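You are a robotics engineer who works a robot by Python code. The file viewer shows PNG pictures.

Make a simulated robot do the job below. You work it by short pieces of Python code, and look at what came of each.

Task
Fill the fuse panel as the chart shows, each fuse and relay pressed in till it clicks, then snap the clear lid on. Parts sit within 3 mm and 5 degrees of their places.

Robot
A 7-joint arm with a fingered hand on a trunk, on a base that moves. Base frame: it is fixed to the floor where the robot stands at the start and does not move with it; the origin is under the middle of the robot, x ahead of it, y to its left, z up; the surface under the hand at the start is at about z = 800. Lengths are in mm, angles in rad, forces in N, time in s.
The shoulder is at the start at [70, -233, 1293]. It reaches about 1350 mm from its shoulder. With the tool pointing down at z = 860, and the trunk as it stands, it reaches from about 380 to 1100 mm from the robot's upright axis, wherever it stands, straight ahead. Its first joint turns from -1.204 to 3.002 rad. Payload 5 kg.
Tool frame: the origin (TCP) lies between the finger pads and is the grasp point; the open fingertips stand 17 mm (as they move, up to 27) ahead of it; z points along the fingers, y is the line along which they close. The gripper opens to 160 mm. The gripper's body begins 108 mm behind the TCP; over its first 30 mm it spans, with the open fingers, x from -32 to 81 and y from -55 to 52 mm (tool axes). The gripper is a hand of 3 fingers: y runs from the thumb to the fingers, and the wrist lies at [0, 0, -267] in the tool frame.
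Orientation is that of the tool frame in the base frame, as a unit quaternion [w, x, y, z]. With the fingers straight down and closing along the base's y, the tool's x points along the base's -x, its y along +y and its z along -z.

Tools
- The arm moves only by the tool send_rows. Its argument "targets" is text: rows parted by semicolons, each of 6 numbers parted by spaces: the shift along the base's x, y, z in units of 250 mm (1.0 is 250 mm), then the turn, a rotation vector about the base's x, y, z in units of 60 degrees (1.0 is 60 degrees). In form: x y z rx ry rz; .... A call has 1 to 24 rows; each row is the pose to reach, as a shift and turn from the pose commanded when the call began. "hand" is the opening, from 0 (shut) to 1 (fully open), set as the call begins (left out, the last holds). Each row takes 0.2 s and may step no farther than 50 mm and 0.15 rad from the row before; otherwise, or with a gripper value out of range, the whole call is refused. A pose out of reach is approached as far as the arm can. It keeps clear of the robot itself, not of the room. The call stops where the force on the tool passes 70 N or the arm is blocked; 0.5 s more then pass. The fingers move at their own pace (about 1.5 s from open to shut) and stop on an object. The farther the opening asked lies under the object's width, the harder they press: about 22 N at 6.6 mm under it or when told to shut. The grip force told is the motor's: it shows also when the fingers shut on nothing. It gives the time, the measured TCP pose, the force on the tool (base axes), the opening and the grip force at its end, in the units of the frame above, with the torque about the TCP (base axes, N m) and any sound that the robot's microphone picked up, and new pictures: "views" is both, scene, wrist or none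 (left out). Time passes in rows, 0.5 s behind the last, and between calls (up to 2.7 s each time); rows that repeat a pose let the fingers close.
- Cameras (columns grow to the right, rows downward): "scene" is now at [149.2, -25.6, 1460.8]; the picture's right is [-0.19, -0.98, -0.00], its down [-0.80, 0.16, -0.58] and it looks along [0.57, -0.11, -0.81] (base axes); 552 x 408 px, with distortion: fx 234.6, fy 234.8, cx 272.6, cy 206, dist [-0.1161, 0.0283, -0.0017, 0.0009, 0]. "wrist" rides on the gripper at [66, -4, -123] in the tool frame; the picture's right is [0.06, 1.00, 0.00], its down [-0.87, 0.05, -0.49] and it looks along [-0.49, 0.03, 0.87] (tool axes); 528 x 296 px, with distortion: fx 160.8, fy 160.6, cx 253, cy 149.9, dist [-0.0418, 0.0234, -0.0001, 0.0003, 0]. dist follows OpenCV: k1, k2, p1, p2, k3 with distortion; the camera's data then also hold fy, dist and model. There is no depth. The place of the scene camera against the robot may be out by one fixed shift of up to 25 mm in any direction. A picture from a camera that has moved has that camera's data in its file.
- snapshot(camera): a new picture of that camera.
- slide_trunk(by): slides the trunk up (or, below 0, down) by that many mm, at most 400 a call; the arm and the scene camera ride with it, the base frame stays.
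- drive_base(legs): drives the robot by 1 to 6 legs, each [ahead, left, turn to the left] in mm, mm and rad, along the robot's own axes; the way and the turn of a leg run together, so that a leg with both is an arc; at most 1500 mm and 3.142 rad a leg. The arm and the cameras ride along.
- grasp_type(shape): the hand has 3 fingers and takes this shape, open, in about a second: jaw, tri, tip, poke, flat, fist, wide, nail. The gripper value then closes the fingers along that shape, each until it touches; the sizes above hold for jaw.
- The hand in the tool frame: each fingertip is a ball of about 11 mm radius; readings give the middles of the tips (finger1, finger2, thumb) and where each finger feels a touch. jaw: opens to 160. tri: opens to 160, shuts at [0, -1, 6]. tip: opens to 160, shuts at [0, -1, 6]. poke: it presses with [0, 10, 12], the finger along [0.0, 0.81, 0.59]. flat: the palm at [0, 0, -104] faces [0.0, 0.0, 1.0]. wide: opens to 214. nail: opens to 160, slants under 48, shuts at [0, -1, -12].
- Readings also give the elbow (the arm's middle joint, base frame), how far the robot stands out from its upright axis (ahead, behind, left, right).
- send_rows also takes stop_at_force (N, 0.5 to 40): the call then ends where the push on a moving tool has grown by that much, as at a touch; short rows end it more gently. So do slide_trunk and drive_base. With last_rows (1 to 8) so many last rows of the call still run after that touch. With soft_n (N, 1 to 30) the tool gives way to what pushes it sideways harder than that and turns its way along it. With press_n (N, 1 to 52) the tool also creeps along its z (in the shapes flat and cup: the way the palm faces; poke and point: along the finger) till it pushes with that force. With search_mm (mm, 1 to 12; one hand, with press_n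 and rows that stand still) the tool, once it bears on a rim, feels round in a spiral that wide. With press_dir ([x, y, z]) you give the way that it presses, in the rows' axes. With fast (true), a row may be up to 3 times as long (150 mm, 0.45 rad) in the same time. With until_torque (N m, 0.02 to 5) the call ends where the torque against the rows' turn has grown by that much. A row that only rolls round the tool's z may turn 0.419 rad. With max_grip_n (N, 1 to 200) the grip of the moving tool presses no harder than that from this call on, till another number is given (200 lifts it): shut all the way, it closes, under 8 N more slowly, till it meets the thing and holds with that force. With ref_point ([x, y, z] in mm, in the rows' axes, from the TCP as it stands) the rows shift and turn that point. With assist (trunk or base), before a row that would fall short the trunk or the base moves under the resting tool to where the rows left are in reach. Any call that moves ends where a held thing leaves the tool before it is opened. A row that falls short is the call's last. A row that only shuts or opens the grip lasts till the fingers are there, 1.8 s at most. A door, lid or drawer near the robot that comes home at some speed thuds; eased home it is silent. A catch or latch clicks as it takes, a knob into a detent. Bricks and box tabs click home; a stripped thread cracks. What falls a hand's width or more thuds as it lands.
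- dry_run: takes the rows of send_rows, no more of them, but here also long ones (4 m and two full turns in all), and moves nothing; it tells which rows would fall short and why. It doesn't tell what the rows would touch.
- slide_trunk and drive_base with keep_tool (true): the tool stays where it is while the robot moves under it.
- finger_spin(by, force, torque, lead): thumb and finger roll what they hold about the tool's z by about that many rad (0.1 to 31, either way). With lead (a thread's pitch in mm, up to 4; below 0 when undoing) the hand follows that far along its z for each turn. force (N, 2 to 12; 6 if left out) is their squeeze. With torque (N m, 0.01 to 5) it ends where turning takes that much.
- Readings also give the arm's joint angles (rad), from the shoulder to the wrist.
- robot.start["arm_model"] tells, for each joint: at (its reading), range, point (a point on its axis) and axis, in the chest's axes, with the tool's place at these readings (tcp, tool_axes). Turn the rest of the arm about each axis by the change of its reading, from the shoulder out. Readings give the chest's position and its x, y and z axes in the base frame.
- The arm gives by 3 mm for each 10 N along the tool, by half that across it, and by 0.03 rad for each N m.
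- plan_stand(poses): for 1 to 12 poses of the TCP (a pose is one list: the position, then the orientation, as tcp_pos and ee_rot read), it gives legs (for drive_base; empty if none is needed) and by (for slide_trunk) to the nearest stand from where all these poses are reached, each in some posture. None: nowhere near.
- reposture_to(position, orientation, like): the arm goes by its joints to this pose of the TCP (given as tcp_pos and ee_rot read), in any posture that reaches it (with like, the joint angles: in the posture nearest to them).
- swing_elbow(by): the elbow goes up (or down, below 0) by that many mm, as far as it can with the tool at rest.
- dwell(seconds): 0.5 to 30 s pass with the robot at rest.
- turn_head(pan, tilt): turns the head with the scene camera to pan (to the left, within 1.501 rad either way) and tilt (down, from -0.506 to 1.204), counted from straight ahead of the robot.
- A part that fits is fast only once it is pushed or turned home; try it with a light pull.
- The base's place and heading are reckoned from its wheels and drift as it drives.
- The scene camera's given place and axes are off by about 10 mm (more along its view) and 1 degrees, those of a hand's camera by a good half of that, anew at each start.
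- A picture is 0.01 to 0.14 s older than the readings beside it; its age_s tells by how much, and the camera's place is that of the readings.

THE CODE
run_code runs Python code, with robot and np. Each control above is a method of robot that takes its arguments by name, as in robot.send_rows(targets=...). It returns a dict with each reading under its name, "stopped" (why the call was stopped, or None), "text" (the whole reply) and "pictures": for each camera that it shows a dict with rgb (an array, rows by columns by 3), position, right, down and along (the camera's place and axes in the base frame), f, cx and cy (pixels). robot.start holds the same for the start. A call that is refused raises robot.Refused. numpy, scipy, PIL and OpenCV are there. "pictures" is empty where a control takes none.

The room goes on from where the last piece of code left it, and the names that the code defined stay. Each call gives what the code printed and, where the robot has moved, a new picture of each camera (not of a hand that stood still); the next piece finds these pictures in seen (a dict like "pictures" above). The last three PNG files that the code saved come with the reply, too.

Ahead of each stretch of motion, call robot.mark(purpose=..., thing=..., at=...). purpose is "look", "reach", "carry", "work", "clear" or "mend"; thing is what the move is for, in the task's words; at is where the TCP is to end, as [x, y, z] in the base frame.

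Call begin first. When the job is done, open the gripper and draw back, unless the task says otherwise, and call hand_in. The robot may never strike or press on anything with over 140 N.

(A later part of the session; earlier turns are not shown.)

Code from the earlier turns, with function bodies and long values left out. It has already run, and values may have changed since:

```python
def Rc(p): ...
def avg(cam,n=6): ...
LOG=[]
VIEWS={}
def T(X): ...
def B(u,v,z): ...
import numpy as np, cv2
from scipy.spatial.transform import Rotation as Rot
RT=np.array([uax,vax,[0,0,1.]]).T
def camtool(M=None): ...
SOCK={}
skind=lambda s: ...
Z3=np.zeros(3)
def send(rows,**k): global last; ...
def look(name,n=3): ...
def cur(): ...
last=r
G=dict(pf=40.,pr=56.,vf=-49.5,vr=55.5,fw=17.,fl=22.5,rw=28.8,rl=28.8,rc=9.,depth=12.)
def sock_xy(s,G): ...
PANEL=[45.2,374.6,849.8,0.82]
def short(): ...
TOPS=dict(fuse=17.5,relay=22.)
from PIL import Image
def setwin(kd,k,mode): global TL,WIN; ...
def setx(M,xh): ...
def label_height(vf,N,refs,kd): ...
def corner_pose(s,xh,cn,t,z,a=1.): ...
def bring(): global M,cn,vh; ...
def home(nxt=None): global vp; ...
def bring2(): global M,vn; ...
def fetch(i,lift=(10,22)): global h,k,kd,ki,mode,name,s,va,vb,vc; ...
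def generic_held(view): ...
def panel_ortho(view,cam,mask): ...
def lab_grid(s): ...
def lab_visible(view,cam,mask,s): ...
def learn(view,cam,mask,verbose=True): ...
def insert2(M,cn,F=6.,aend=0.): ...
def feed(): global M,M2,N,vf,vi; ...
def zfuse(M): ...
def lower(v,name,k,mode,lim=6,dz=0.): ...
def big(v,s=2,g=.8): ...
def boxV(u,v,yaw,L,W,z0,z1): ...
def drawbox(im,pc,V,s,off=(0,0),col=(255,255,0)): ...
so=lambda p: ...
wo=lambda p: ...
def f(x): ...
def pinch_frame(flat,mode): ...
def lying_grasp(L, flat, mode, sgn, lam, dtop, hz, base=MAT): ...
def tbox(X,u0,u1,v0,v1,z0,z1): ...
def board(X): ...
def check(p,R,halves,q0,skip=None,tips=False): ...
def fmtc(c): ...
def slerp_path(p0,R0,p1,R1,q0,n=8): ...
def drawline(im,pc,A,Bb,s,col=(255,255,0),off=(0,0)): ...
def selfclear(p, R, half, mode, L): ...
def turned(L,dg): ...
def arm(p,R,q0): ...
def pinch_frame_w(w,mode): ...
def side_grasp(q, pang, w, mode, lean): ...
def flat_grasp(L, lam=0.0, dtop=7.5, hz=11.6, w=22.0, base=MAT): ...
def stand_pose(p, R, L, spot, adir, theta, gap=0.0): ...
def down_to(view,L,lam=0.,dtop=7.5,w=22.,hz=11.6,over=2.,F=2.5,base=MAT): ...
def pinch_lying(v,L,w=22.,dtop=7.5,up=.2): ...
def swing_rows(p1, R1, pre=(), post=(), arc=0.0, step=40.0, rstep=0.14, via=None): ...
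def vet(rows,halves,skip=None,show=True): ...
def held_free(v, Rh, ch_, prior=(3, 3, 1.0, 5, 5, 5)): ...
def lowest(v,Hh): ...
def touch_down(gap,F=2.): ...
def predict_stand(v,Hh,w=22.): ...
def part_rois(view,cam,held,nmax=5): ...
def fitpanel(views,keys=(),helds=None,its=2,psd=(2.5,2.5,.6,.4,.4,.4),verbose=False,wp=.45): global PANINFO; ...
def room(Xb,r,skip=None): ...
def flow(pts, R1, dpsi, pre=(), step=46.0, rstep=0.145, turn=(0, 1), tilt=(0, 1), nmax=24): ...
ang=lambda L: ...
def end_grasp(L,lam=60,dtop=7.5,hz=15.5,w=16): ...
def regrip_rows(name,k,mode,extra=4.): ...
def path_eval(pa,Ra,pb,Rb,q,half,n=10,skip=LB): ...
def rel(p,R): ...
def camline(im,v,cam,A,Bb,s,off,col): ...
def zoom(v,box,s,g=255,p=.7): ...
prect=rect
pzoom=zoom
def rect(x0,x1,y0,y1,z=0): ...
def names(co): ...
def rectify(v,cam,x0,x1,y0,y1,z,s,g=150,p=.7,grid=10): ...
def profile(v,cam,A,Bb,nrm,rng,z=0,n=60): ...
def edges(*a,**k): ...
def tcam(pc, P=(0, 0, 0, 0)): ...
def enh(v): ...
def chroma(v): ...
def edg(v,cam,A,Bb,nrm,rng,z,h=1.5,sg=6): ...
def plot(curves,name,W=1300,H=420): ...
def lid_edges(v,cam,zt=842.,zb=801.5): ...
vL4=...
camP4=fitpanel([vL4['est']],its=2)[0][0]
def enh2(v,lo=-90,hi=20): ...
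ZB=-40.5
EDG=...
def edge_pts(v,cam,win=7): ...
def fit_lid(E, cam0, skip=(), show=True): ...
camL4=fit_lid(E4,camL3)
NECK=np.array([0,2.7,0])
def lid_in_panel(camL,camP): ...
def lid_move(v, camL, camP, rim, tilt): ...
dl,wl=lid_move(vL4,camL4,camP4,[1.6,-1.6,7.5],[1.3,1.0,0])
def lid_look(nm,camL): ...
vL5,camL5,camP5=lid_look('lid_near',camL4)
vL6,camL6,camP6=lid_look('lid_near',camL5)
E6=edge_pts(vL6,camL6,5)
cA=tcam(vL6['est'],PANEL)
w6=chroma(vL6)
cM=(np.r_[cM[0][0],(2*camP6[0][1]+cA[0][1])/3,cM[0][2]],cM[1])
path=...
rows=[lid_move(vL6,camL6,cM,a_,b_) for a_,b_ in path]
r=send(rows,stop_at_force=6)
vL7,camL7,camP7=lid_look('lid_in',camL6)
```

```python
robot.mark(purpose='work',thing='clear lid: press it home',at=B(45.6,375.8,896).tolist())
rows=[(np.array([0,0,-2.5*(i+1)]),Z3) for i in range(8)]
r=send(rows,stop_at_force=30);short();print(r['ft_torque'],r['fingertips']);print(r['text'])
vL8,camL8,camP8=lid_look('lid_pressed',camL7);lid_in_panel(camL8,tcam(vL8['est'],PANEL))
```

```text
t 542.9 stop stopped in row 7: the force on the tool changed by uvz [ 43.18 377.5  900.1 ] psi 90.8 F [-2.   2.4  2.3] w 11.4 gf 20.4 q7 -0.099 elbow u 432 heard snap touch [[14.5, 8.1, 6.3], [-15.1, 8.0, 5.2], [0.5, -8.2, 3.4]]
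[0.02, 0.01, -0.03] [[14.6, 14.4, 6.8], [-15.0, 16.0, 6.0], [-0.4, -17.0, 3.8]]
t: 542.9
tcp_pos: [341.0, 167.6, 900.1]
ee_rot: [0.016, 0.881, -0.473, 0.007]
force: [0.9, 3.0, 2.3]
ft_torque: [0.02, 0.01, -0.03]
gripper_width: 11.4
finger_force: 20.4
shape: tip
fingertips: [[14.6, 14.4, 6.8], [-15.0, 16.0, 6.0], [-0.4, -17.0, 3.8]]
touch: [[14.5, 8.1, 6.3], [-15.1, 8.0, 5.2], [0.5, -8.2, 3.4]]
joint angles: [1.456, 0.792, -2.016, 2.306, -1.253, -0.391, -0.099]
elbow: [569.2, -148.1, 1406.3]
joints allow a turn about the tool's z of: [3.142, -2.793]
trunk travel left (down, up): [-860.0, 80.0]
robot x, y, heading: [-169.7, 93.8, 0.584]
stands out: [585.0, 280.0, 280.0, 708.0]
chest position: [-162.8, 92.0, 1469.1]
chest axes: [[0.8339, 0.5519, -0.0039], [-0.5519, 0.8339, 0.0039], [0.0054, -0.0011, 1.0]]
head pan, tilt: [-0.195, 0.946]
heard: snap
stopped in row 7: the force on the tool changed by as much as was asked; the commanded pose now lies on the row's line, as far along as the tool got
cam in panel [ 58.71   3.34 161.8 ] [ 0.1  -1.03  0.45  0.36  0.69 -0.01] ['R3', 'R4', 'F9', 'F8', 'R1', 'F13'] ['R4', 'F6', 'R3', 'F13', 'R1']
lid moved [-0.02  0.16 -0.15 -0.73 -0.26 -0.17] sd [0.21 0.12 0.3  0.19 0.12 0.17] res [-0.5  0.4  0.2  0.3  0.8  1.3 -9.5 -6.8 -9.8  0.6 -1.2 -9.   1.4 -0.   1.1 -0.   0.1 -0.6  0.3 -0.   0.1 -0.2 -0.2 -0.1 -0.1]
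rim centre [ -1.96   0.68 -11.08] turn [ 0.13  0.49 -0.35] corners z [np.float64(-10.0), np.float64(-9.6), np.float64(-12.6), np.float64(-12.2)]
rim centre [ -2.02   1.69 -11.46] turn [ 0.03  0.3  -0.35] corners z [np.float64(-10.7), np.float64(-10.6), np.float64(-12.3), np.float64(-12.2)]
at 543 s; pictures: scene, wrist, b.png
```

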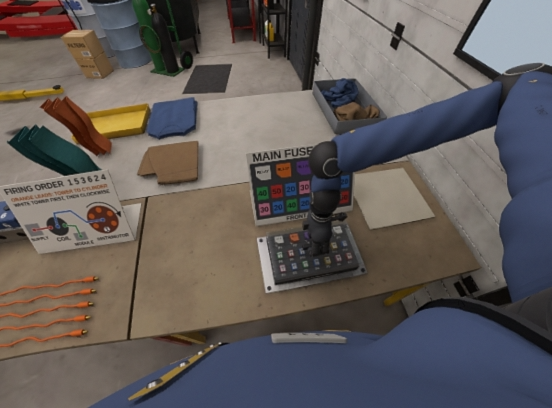

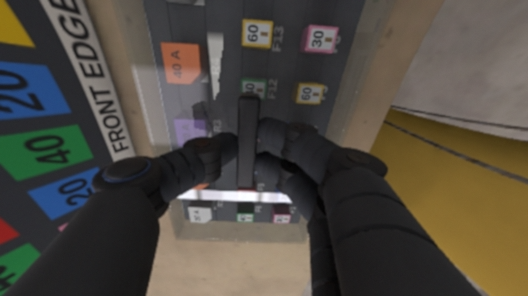

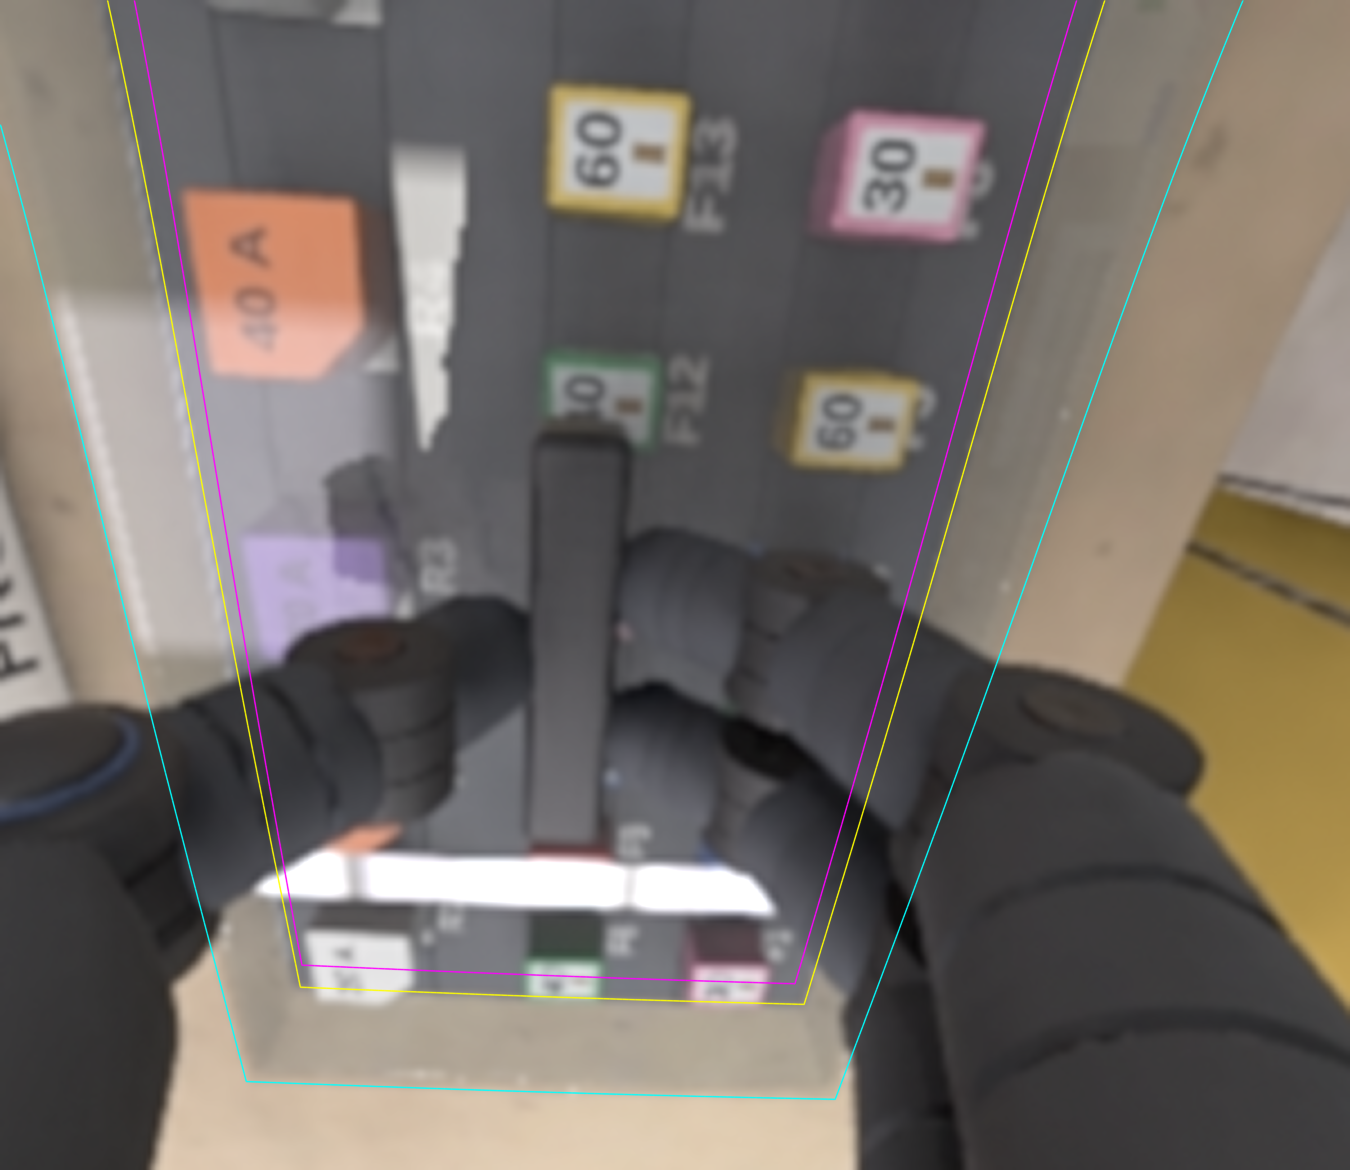

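```python
robot.mark(purpose='work',thing='clear lid: light pull to check that it holds',at=(np.array(last['tcp_pos'])+[0,0,1]).tolist())
rows=[(np.array([0,0,z_]),Z3) for z_ in (1.2,2.4,3.6,3.6,3.6)]
r=send(rows,stop_at_force=13);short();print(r['text'])
vL9,camL9,camP9=lid_look('lid_pull',camL8);lid_in_panel(camL9,tcam(vL9['est'],PANEL))
```

```text
t 544.0 stop  uvz [ 44.58 376.77 902.16] psi 90.8 F [-4.1  2.7 -7.2] w 10.7 gf 20.3 q7 -0.096 elbow u 432 heard None touch [[14.8, 6.7, 6.8], [-14.9, 6.8, 6.6], [0.2, -9.2, 4.9]]
t: 544.0
tcp_pos: [341.9, 165.6, 900.5]
ee_rot: [0.016, 0.881, -0.473, 0.007]
force: [0.1, 4.9, -7.2]
mean force: [0.06, 5.1, -7.21]
ft_torque: [0.03, 0.0, -0.01]
gripper_width: 10.7
finger_force: 20.3
shape: tip
fingertips: [[14.6, 14.4, 6.8], [-14.6, 15.1, 6.2], [0.1, -18.7, 4.8]]
touch: [[14.8, 6.7, 6.8], [-14.9, 6.8, 6.6], [0.2, -9.2, 4.9]]
joint angles: [1.457, 0.792, -2.014, 2.307, -1.255, -0.391, -0.096]
elbow: [569.2, -148.1, 1406.3]
joints allow a turn about the tool's z of: [3.142, -2.793]
trunk travel left (down, up): [-860.0, 80.0]
robot x, y, heading: [-169.7, 93.8, 0.584]
stands out: [585.0, 280.0, 280.0, 708.0]
chest position: [-161.9, 91.6, 1469.2]
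chest axes: [[0.834, 0.5518, -0.0044], [-0.5518, 0.834, 0.004], [0.0059, -0.0009, 1.0]]
head pan, tilt: [-0.195, 0.946]
cam in panel [ 58.87   2.88 162.48] [-0.72 -1.63 -1.    0.16  0.85  0.18] ['R3', 'R4', 'F9', 'F8', 'R1', 'F13'] ['R4', 'F6', 'R3', 'F13', 'R1']
lid moved [-0.05  0.52 -0.58 -0.26 -0.04  0.18] sd [0.21 0.14 0.28 0.18 0.11 0.2 ] res [-0.2  0.5  0.2 -0.8  0.   0.6 -7.4 -6.5  5.3 -1.1 -9.4  0.7  0.6  0.7  0.   0.3  0.7  1.7 -0.   0.3 -0.6 -0.1 -0.   0.1]
rim centre [ -1.9    0.39 -10.95] turn [-0.16  0.48 -0.17] corners z [np.float64(-9.4), np.float64(-9.9), np.float64(-12.0), np.float64(-12.5)]
rim centre [-1.12  2.   -9.85] turn [-0.21  0.23 -0.22] corners z [np.float64(-8.9), np.float64(-9.6), np.float64(-10.1), np.float64(-10.8)]
at 544 s; pictures: scene, wrist, b.png
```

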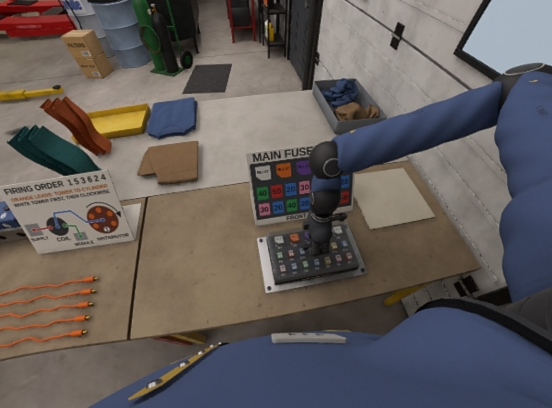

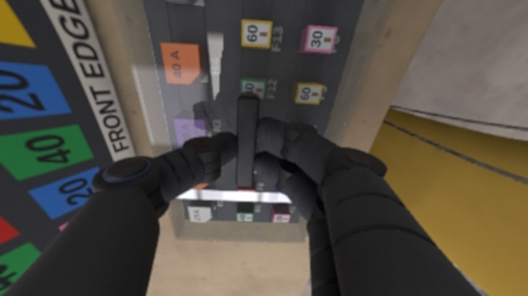

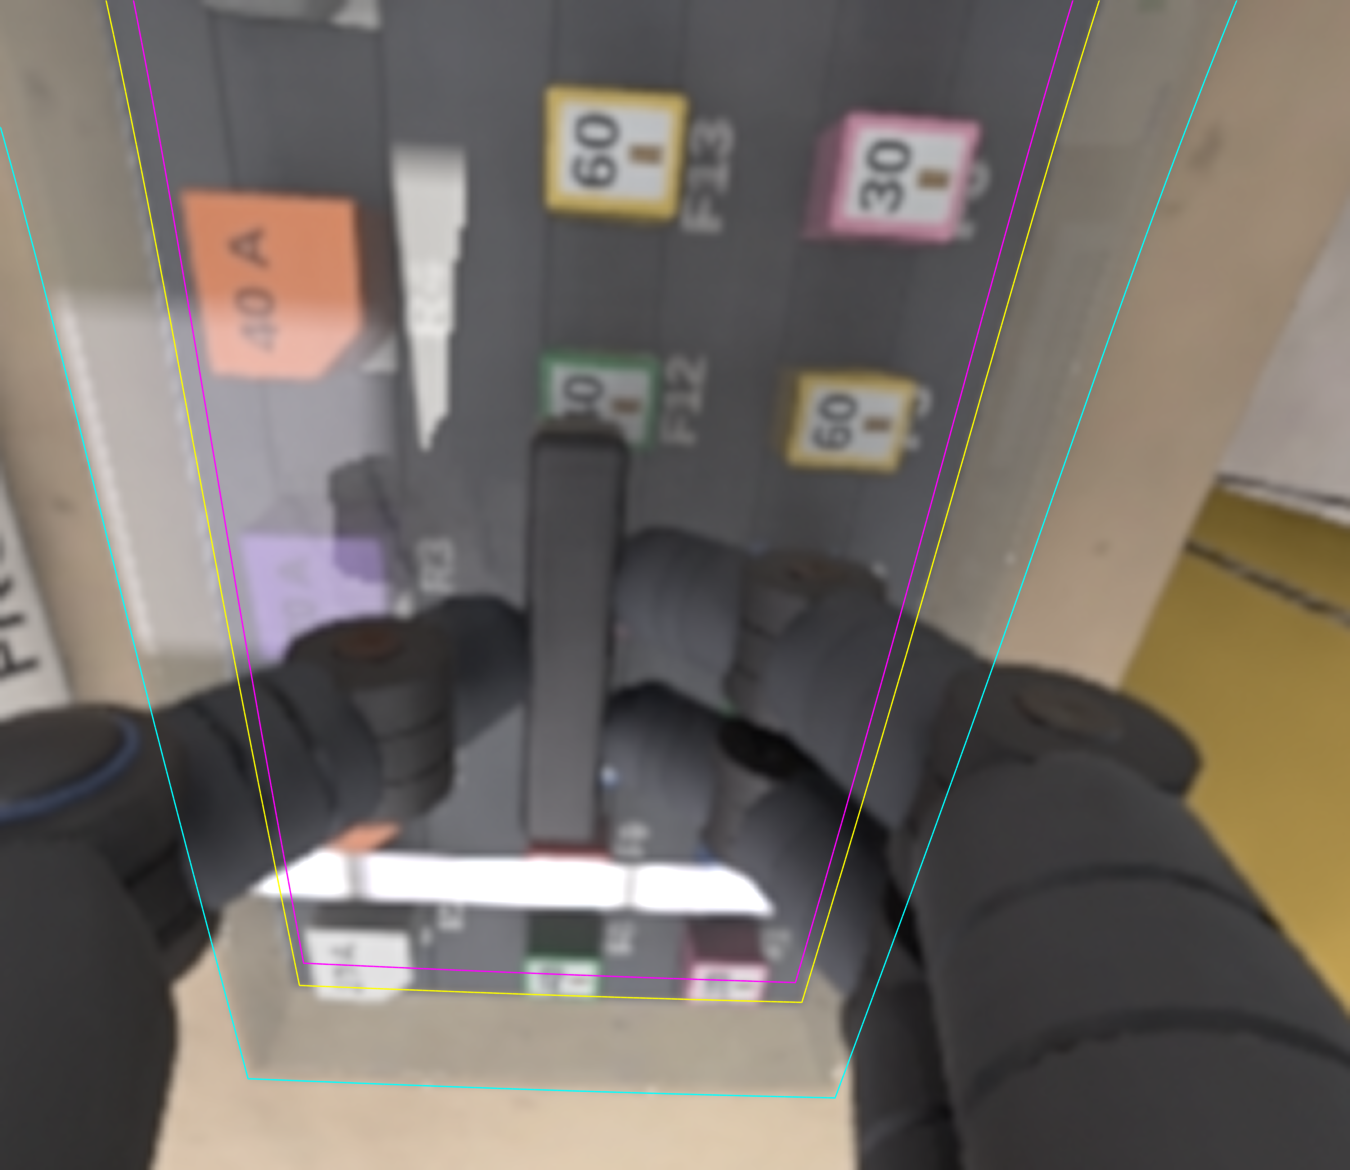

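```python
rows=[(np.array([0,1.1,.3]),Z3)]*4
r=send(rows);short();print(r['mean force'],r['tcp_pos'],r.get('heard'))
```

```text
t 544.9 stop  uvz [ 44.37 377.17 901.61] psi 90.8 F [-1.9  3.3 -7.4] w 10.6 gf 20.1 q7 -0.094 elbow u 432 heard None touch [[15.0, 6.8, 7.0], [-14.8, 7.1, 6.2], [0.3, -8.8, 4.9]]
[2.19, 3.51, -7.41] [341.8, 165.7, 900.5] None
at 545 s; pictures: scene, wrist
```

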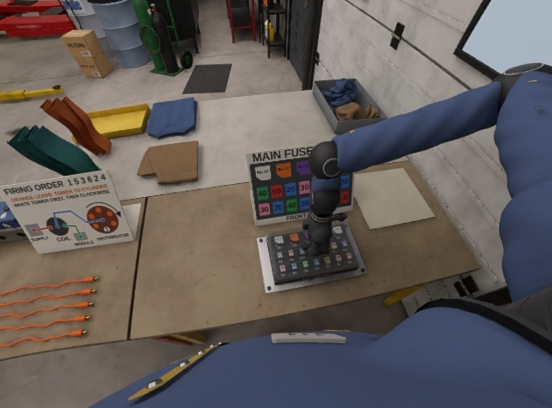

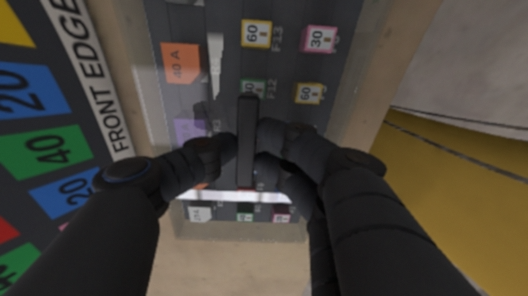

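```python
pend=B(290,365,985)
robot.mark(purpose='clear',thing='clear lid',at=pend.tolist())
r=send([(Z3,Z3),(Z3,Z3),(np.array([0,0,6.]),Z3),(np.array([0,0,20.]),Z3),(RT@np.array([6,0,38.]),Z3)],hand=.25);short()
p0,R0=cur()
rows,fast=flow([[120,372,968],[210,368,982],T(pend)],R0.as_matrix(),0.,step=44)
ok=vet(rows,[60]*3)
if ok:
    r=send(rows,hand=1.);short()
    vE=look('end',20);vS=avg('scene',16)
    Image.fromarray(pzoom(vS,(235,135,385,305),7,230,.8)).save('a.png')
    Image.fromarray(pzoom(vE,(150,110,360,290),6,200,.75)).save('b.png')
```

```text
t 547.6 stop  uvz [ 50.53 376.68 939.76] psi 90.9 F [-0.   0.4  0.2] w 40.1 gf 0.0 q7 -0.058 elbow u 438 heard None touch None
8 rows; clearances {} joint margin 0.11 elbow u 605 err 0.0 | every row is in reach
t 549.7 stop  uvz [290.5  365.17 984.43] psi 90.8 F [ 0.5 -0.8  0.6] w 159.5 gf 0.1 q7 -0.654 elbow u 603 heard None touch None
at 550 s; pictures: scene, wrist, a.png, b.png
```

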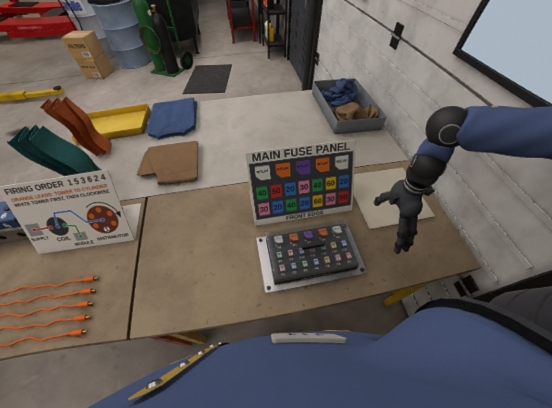

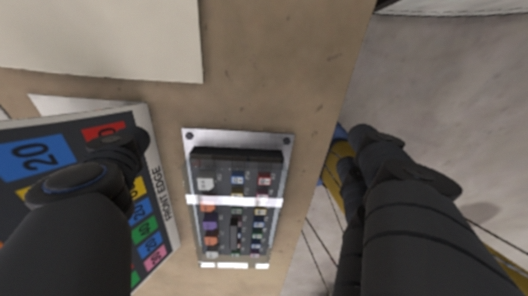

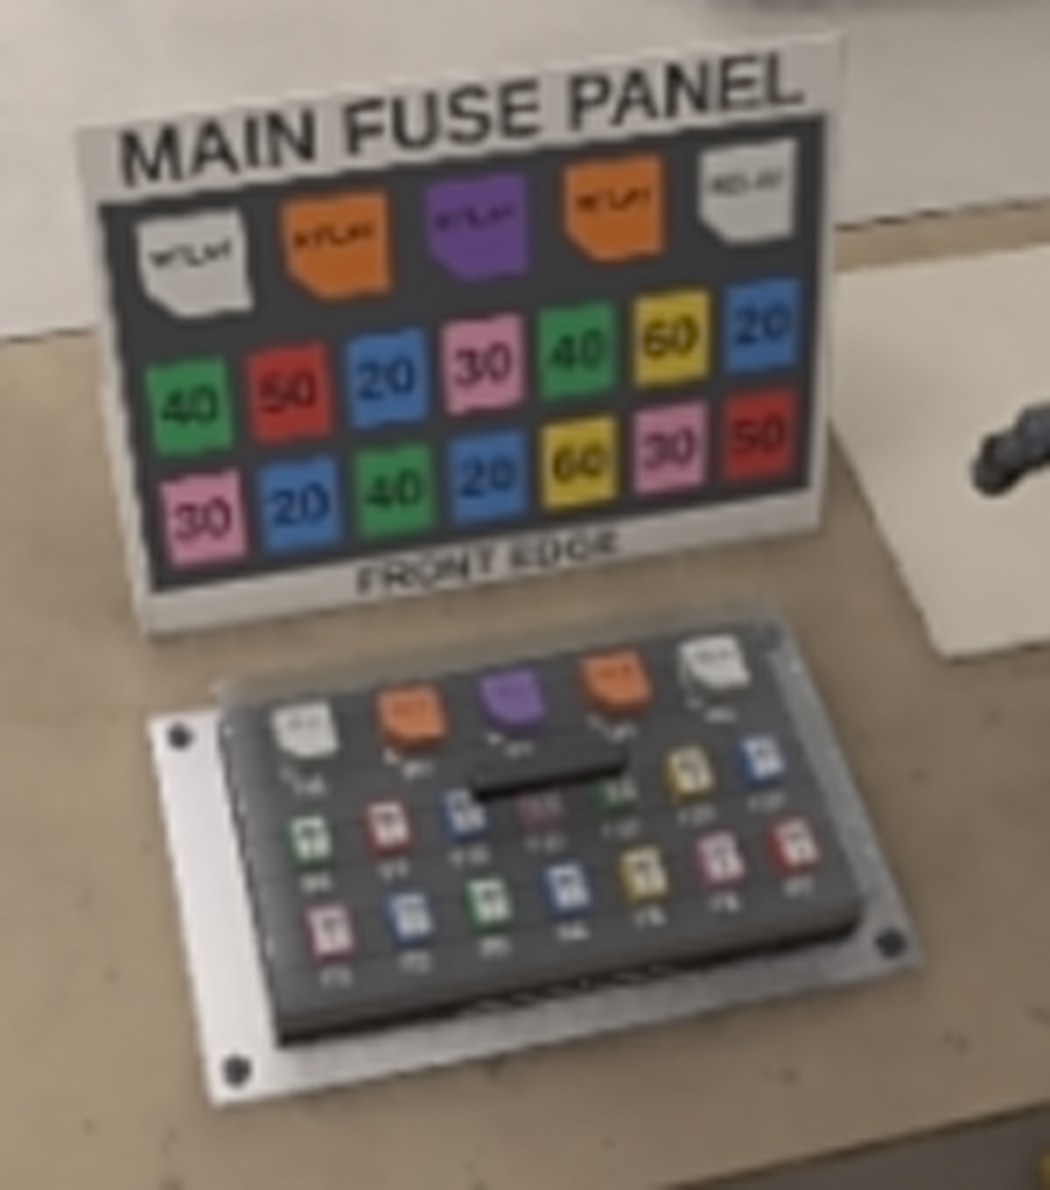

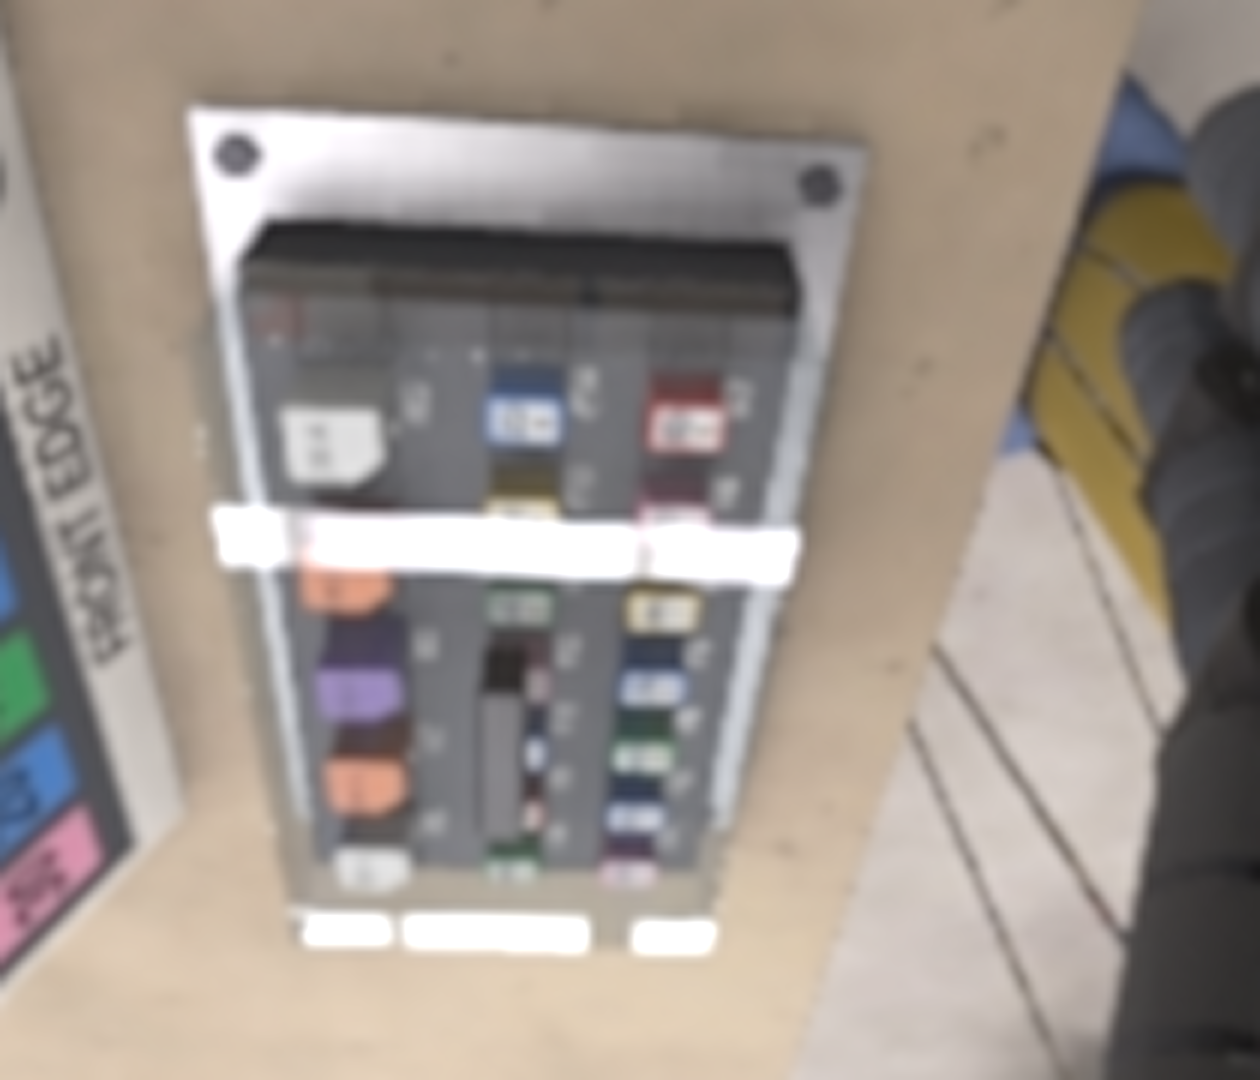

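```python
cE=fitpanel([vE['est']],its=2)[0][0];print(PANINFO['moved'].round(1),PANINFO['parts'])
box_=(165,120,305,280);im=pzoom(vE,box_,8,220,.75)
for q_ in SOCK:
    x_,y_=sock_xy(q_,G);w_,l_=(8,11) if q_[0]=='F' else (14,14);prect(im,vE,cE,x_-w_,x_+w_,y_-l_,y_+l_,TOPS[skind(q_)],8,box_[:2],(255,0,255))
prect(im,vE,cE,-153.5,153.5,2.7-89,2.7+89,29,8,box_[:2],(0,255,255));prect(im,vE,cE,-39,39,2.7-8,2.7+8,47,8,box_[:2],(255,255,0))
Image.fromarray(im).save('a.png')
Image.fromarray(np.vstack([big(VIEWS['S11'],1.7),big(vS,1.7)])).save('b.png')
print([(l['t'],l['heard']) for l in LOG if l.get('heard')])
```

```text
[-1.  -2.1  0.  -0.   0.  -0. ] ['R5', 'R4', 'R3']
[(60.9, 'snap'), (86.0, 'snap'), (109.8, 'snap'), (134.2, 'snap'), (155.8, 'snap'), (178.2, 'snap'), (207.3, 'snap'), (229.5, 'snap'), (250.7, 'snap'), (270.9, 'snap'), (291.4, 'snap'), (313.8, 'snap'), (336.1, 'snap'), (357.9, 'snap'), (377.9, 'snap'), (397.4, 'snap'), (432.2, 'snap'), (481.5, 'snap'), (525.4, 'snap'), (542.9, 'snap')]
at 550 s; pictures: a.png, b.png
```

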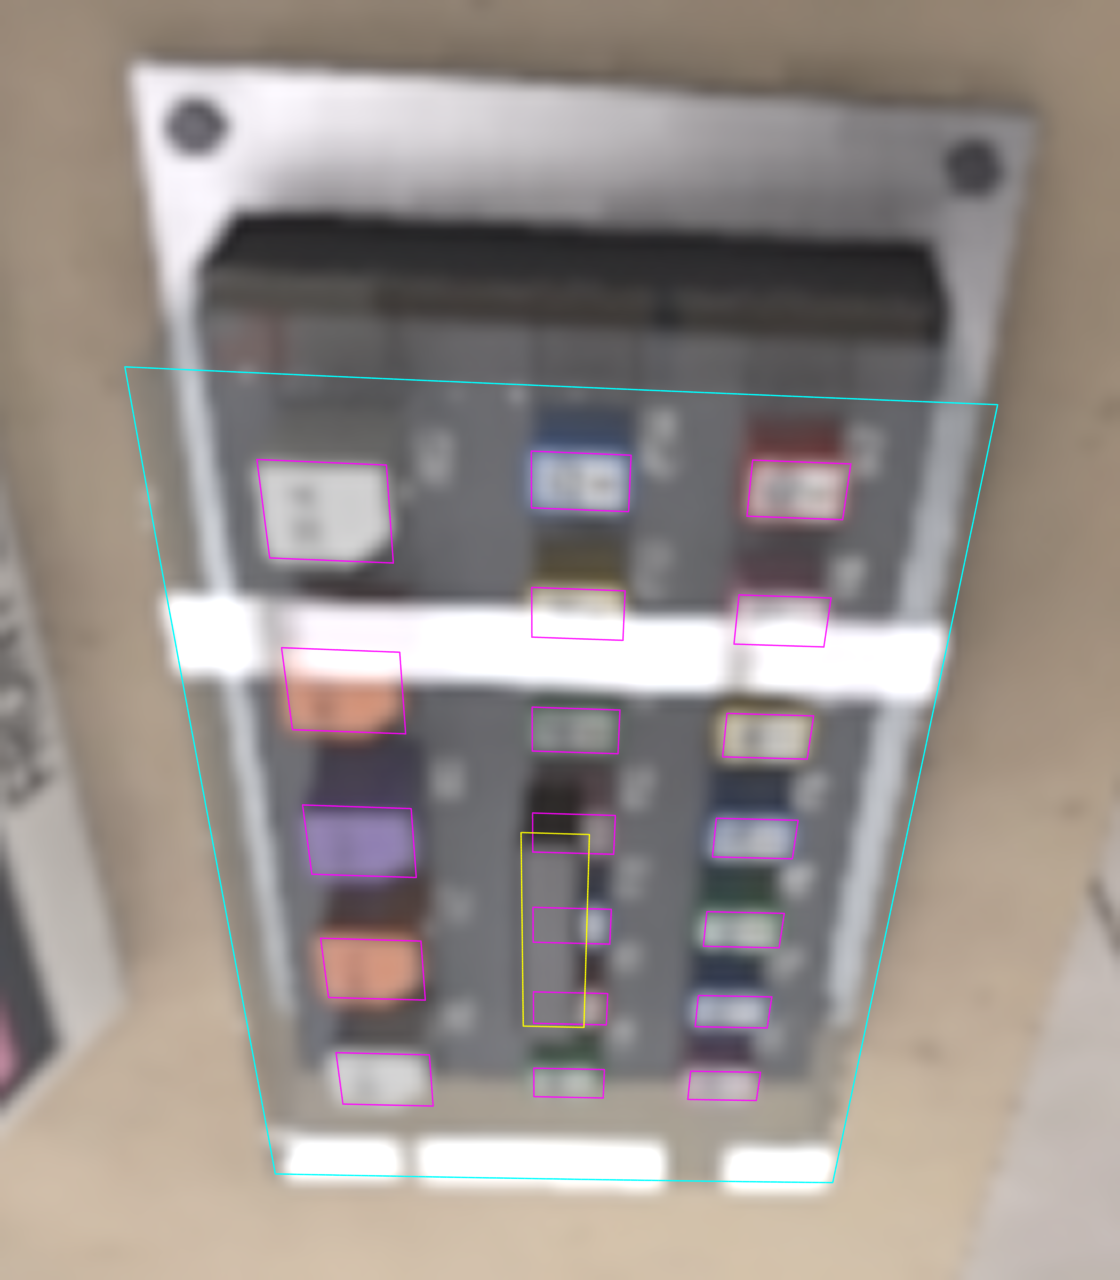

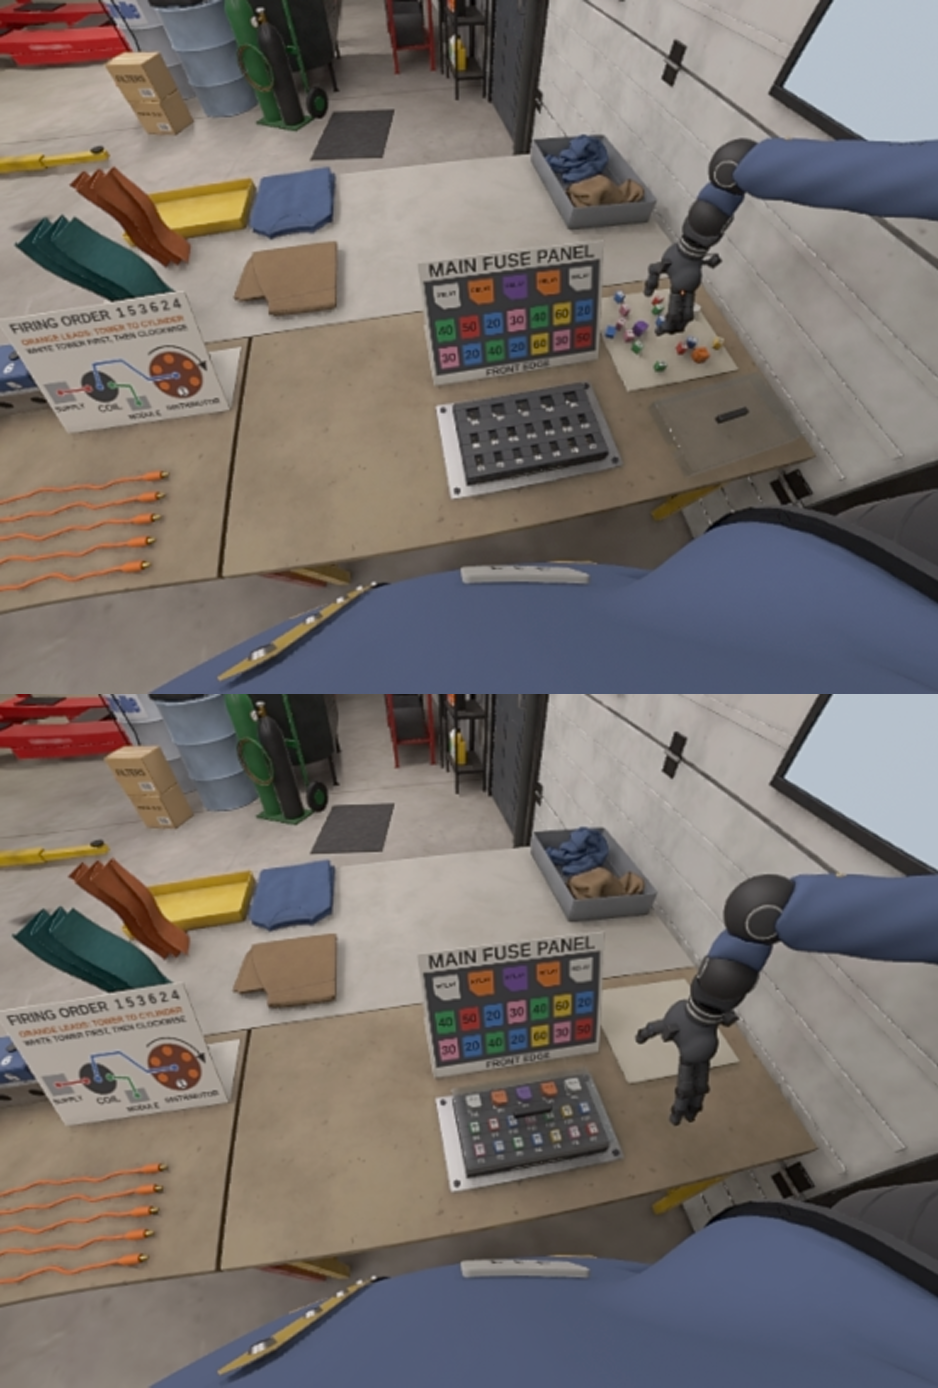

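Request:
hand_in()

```text
Handed in.
```

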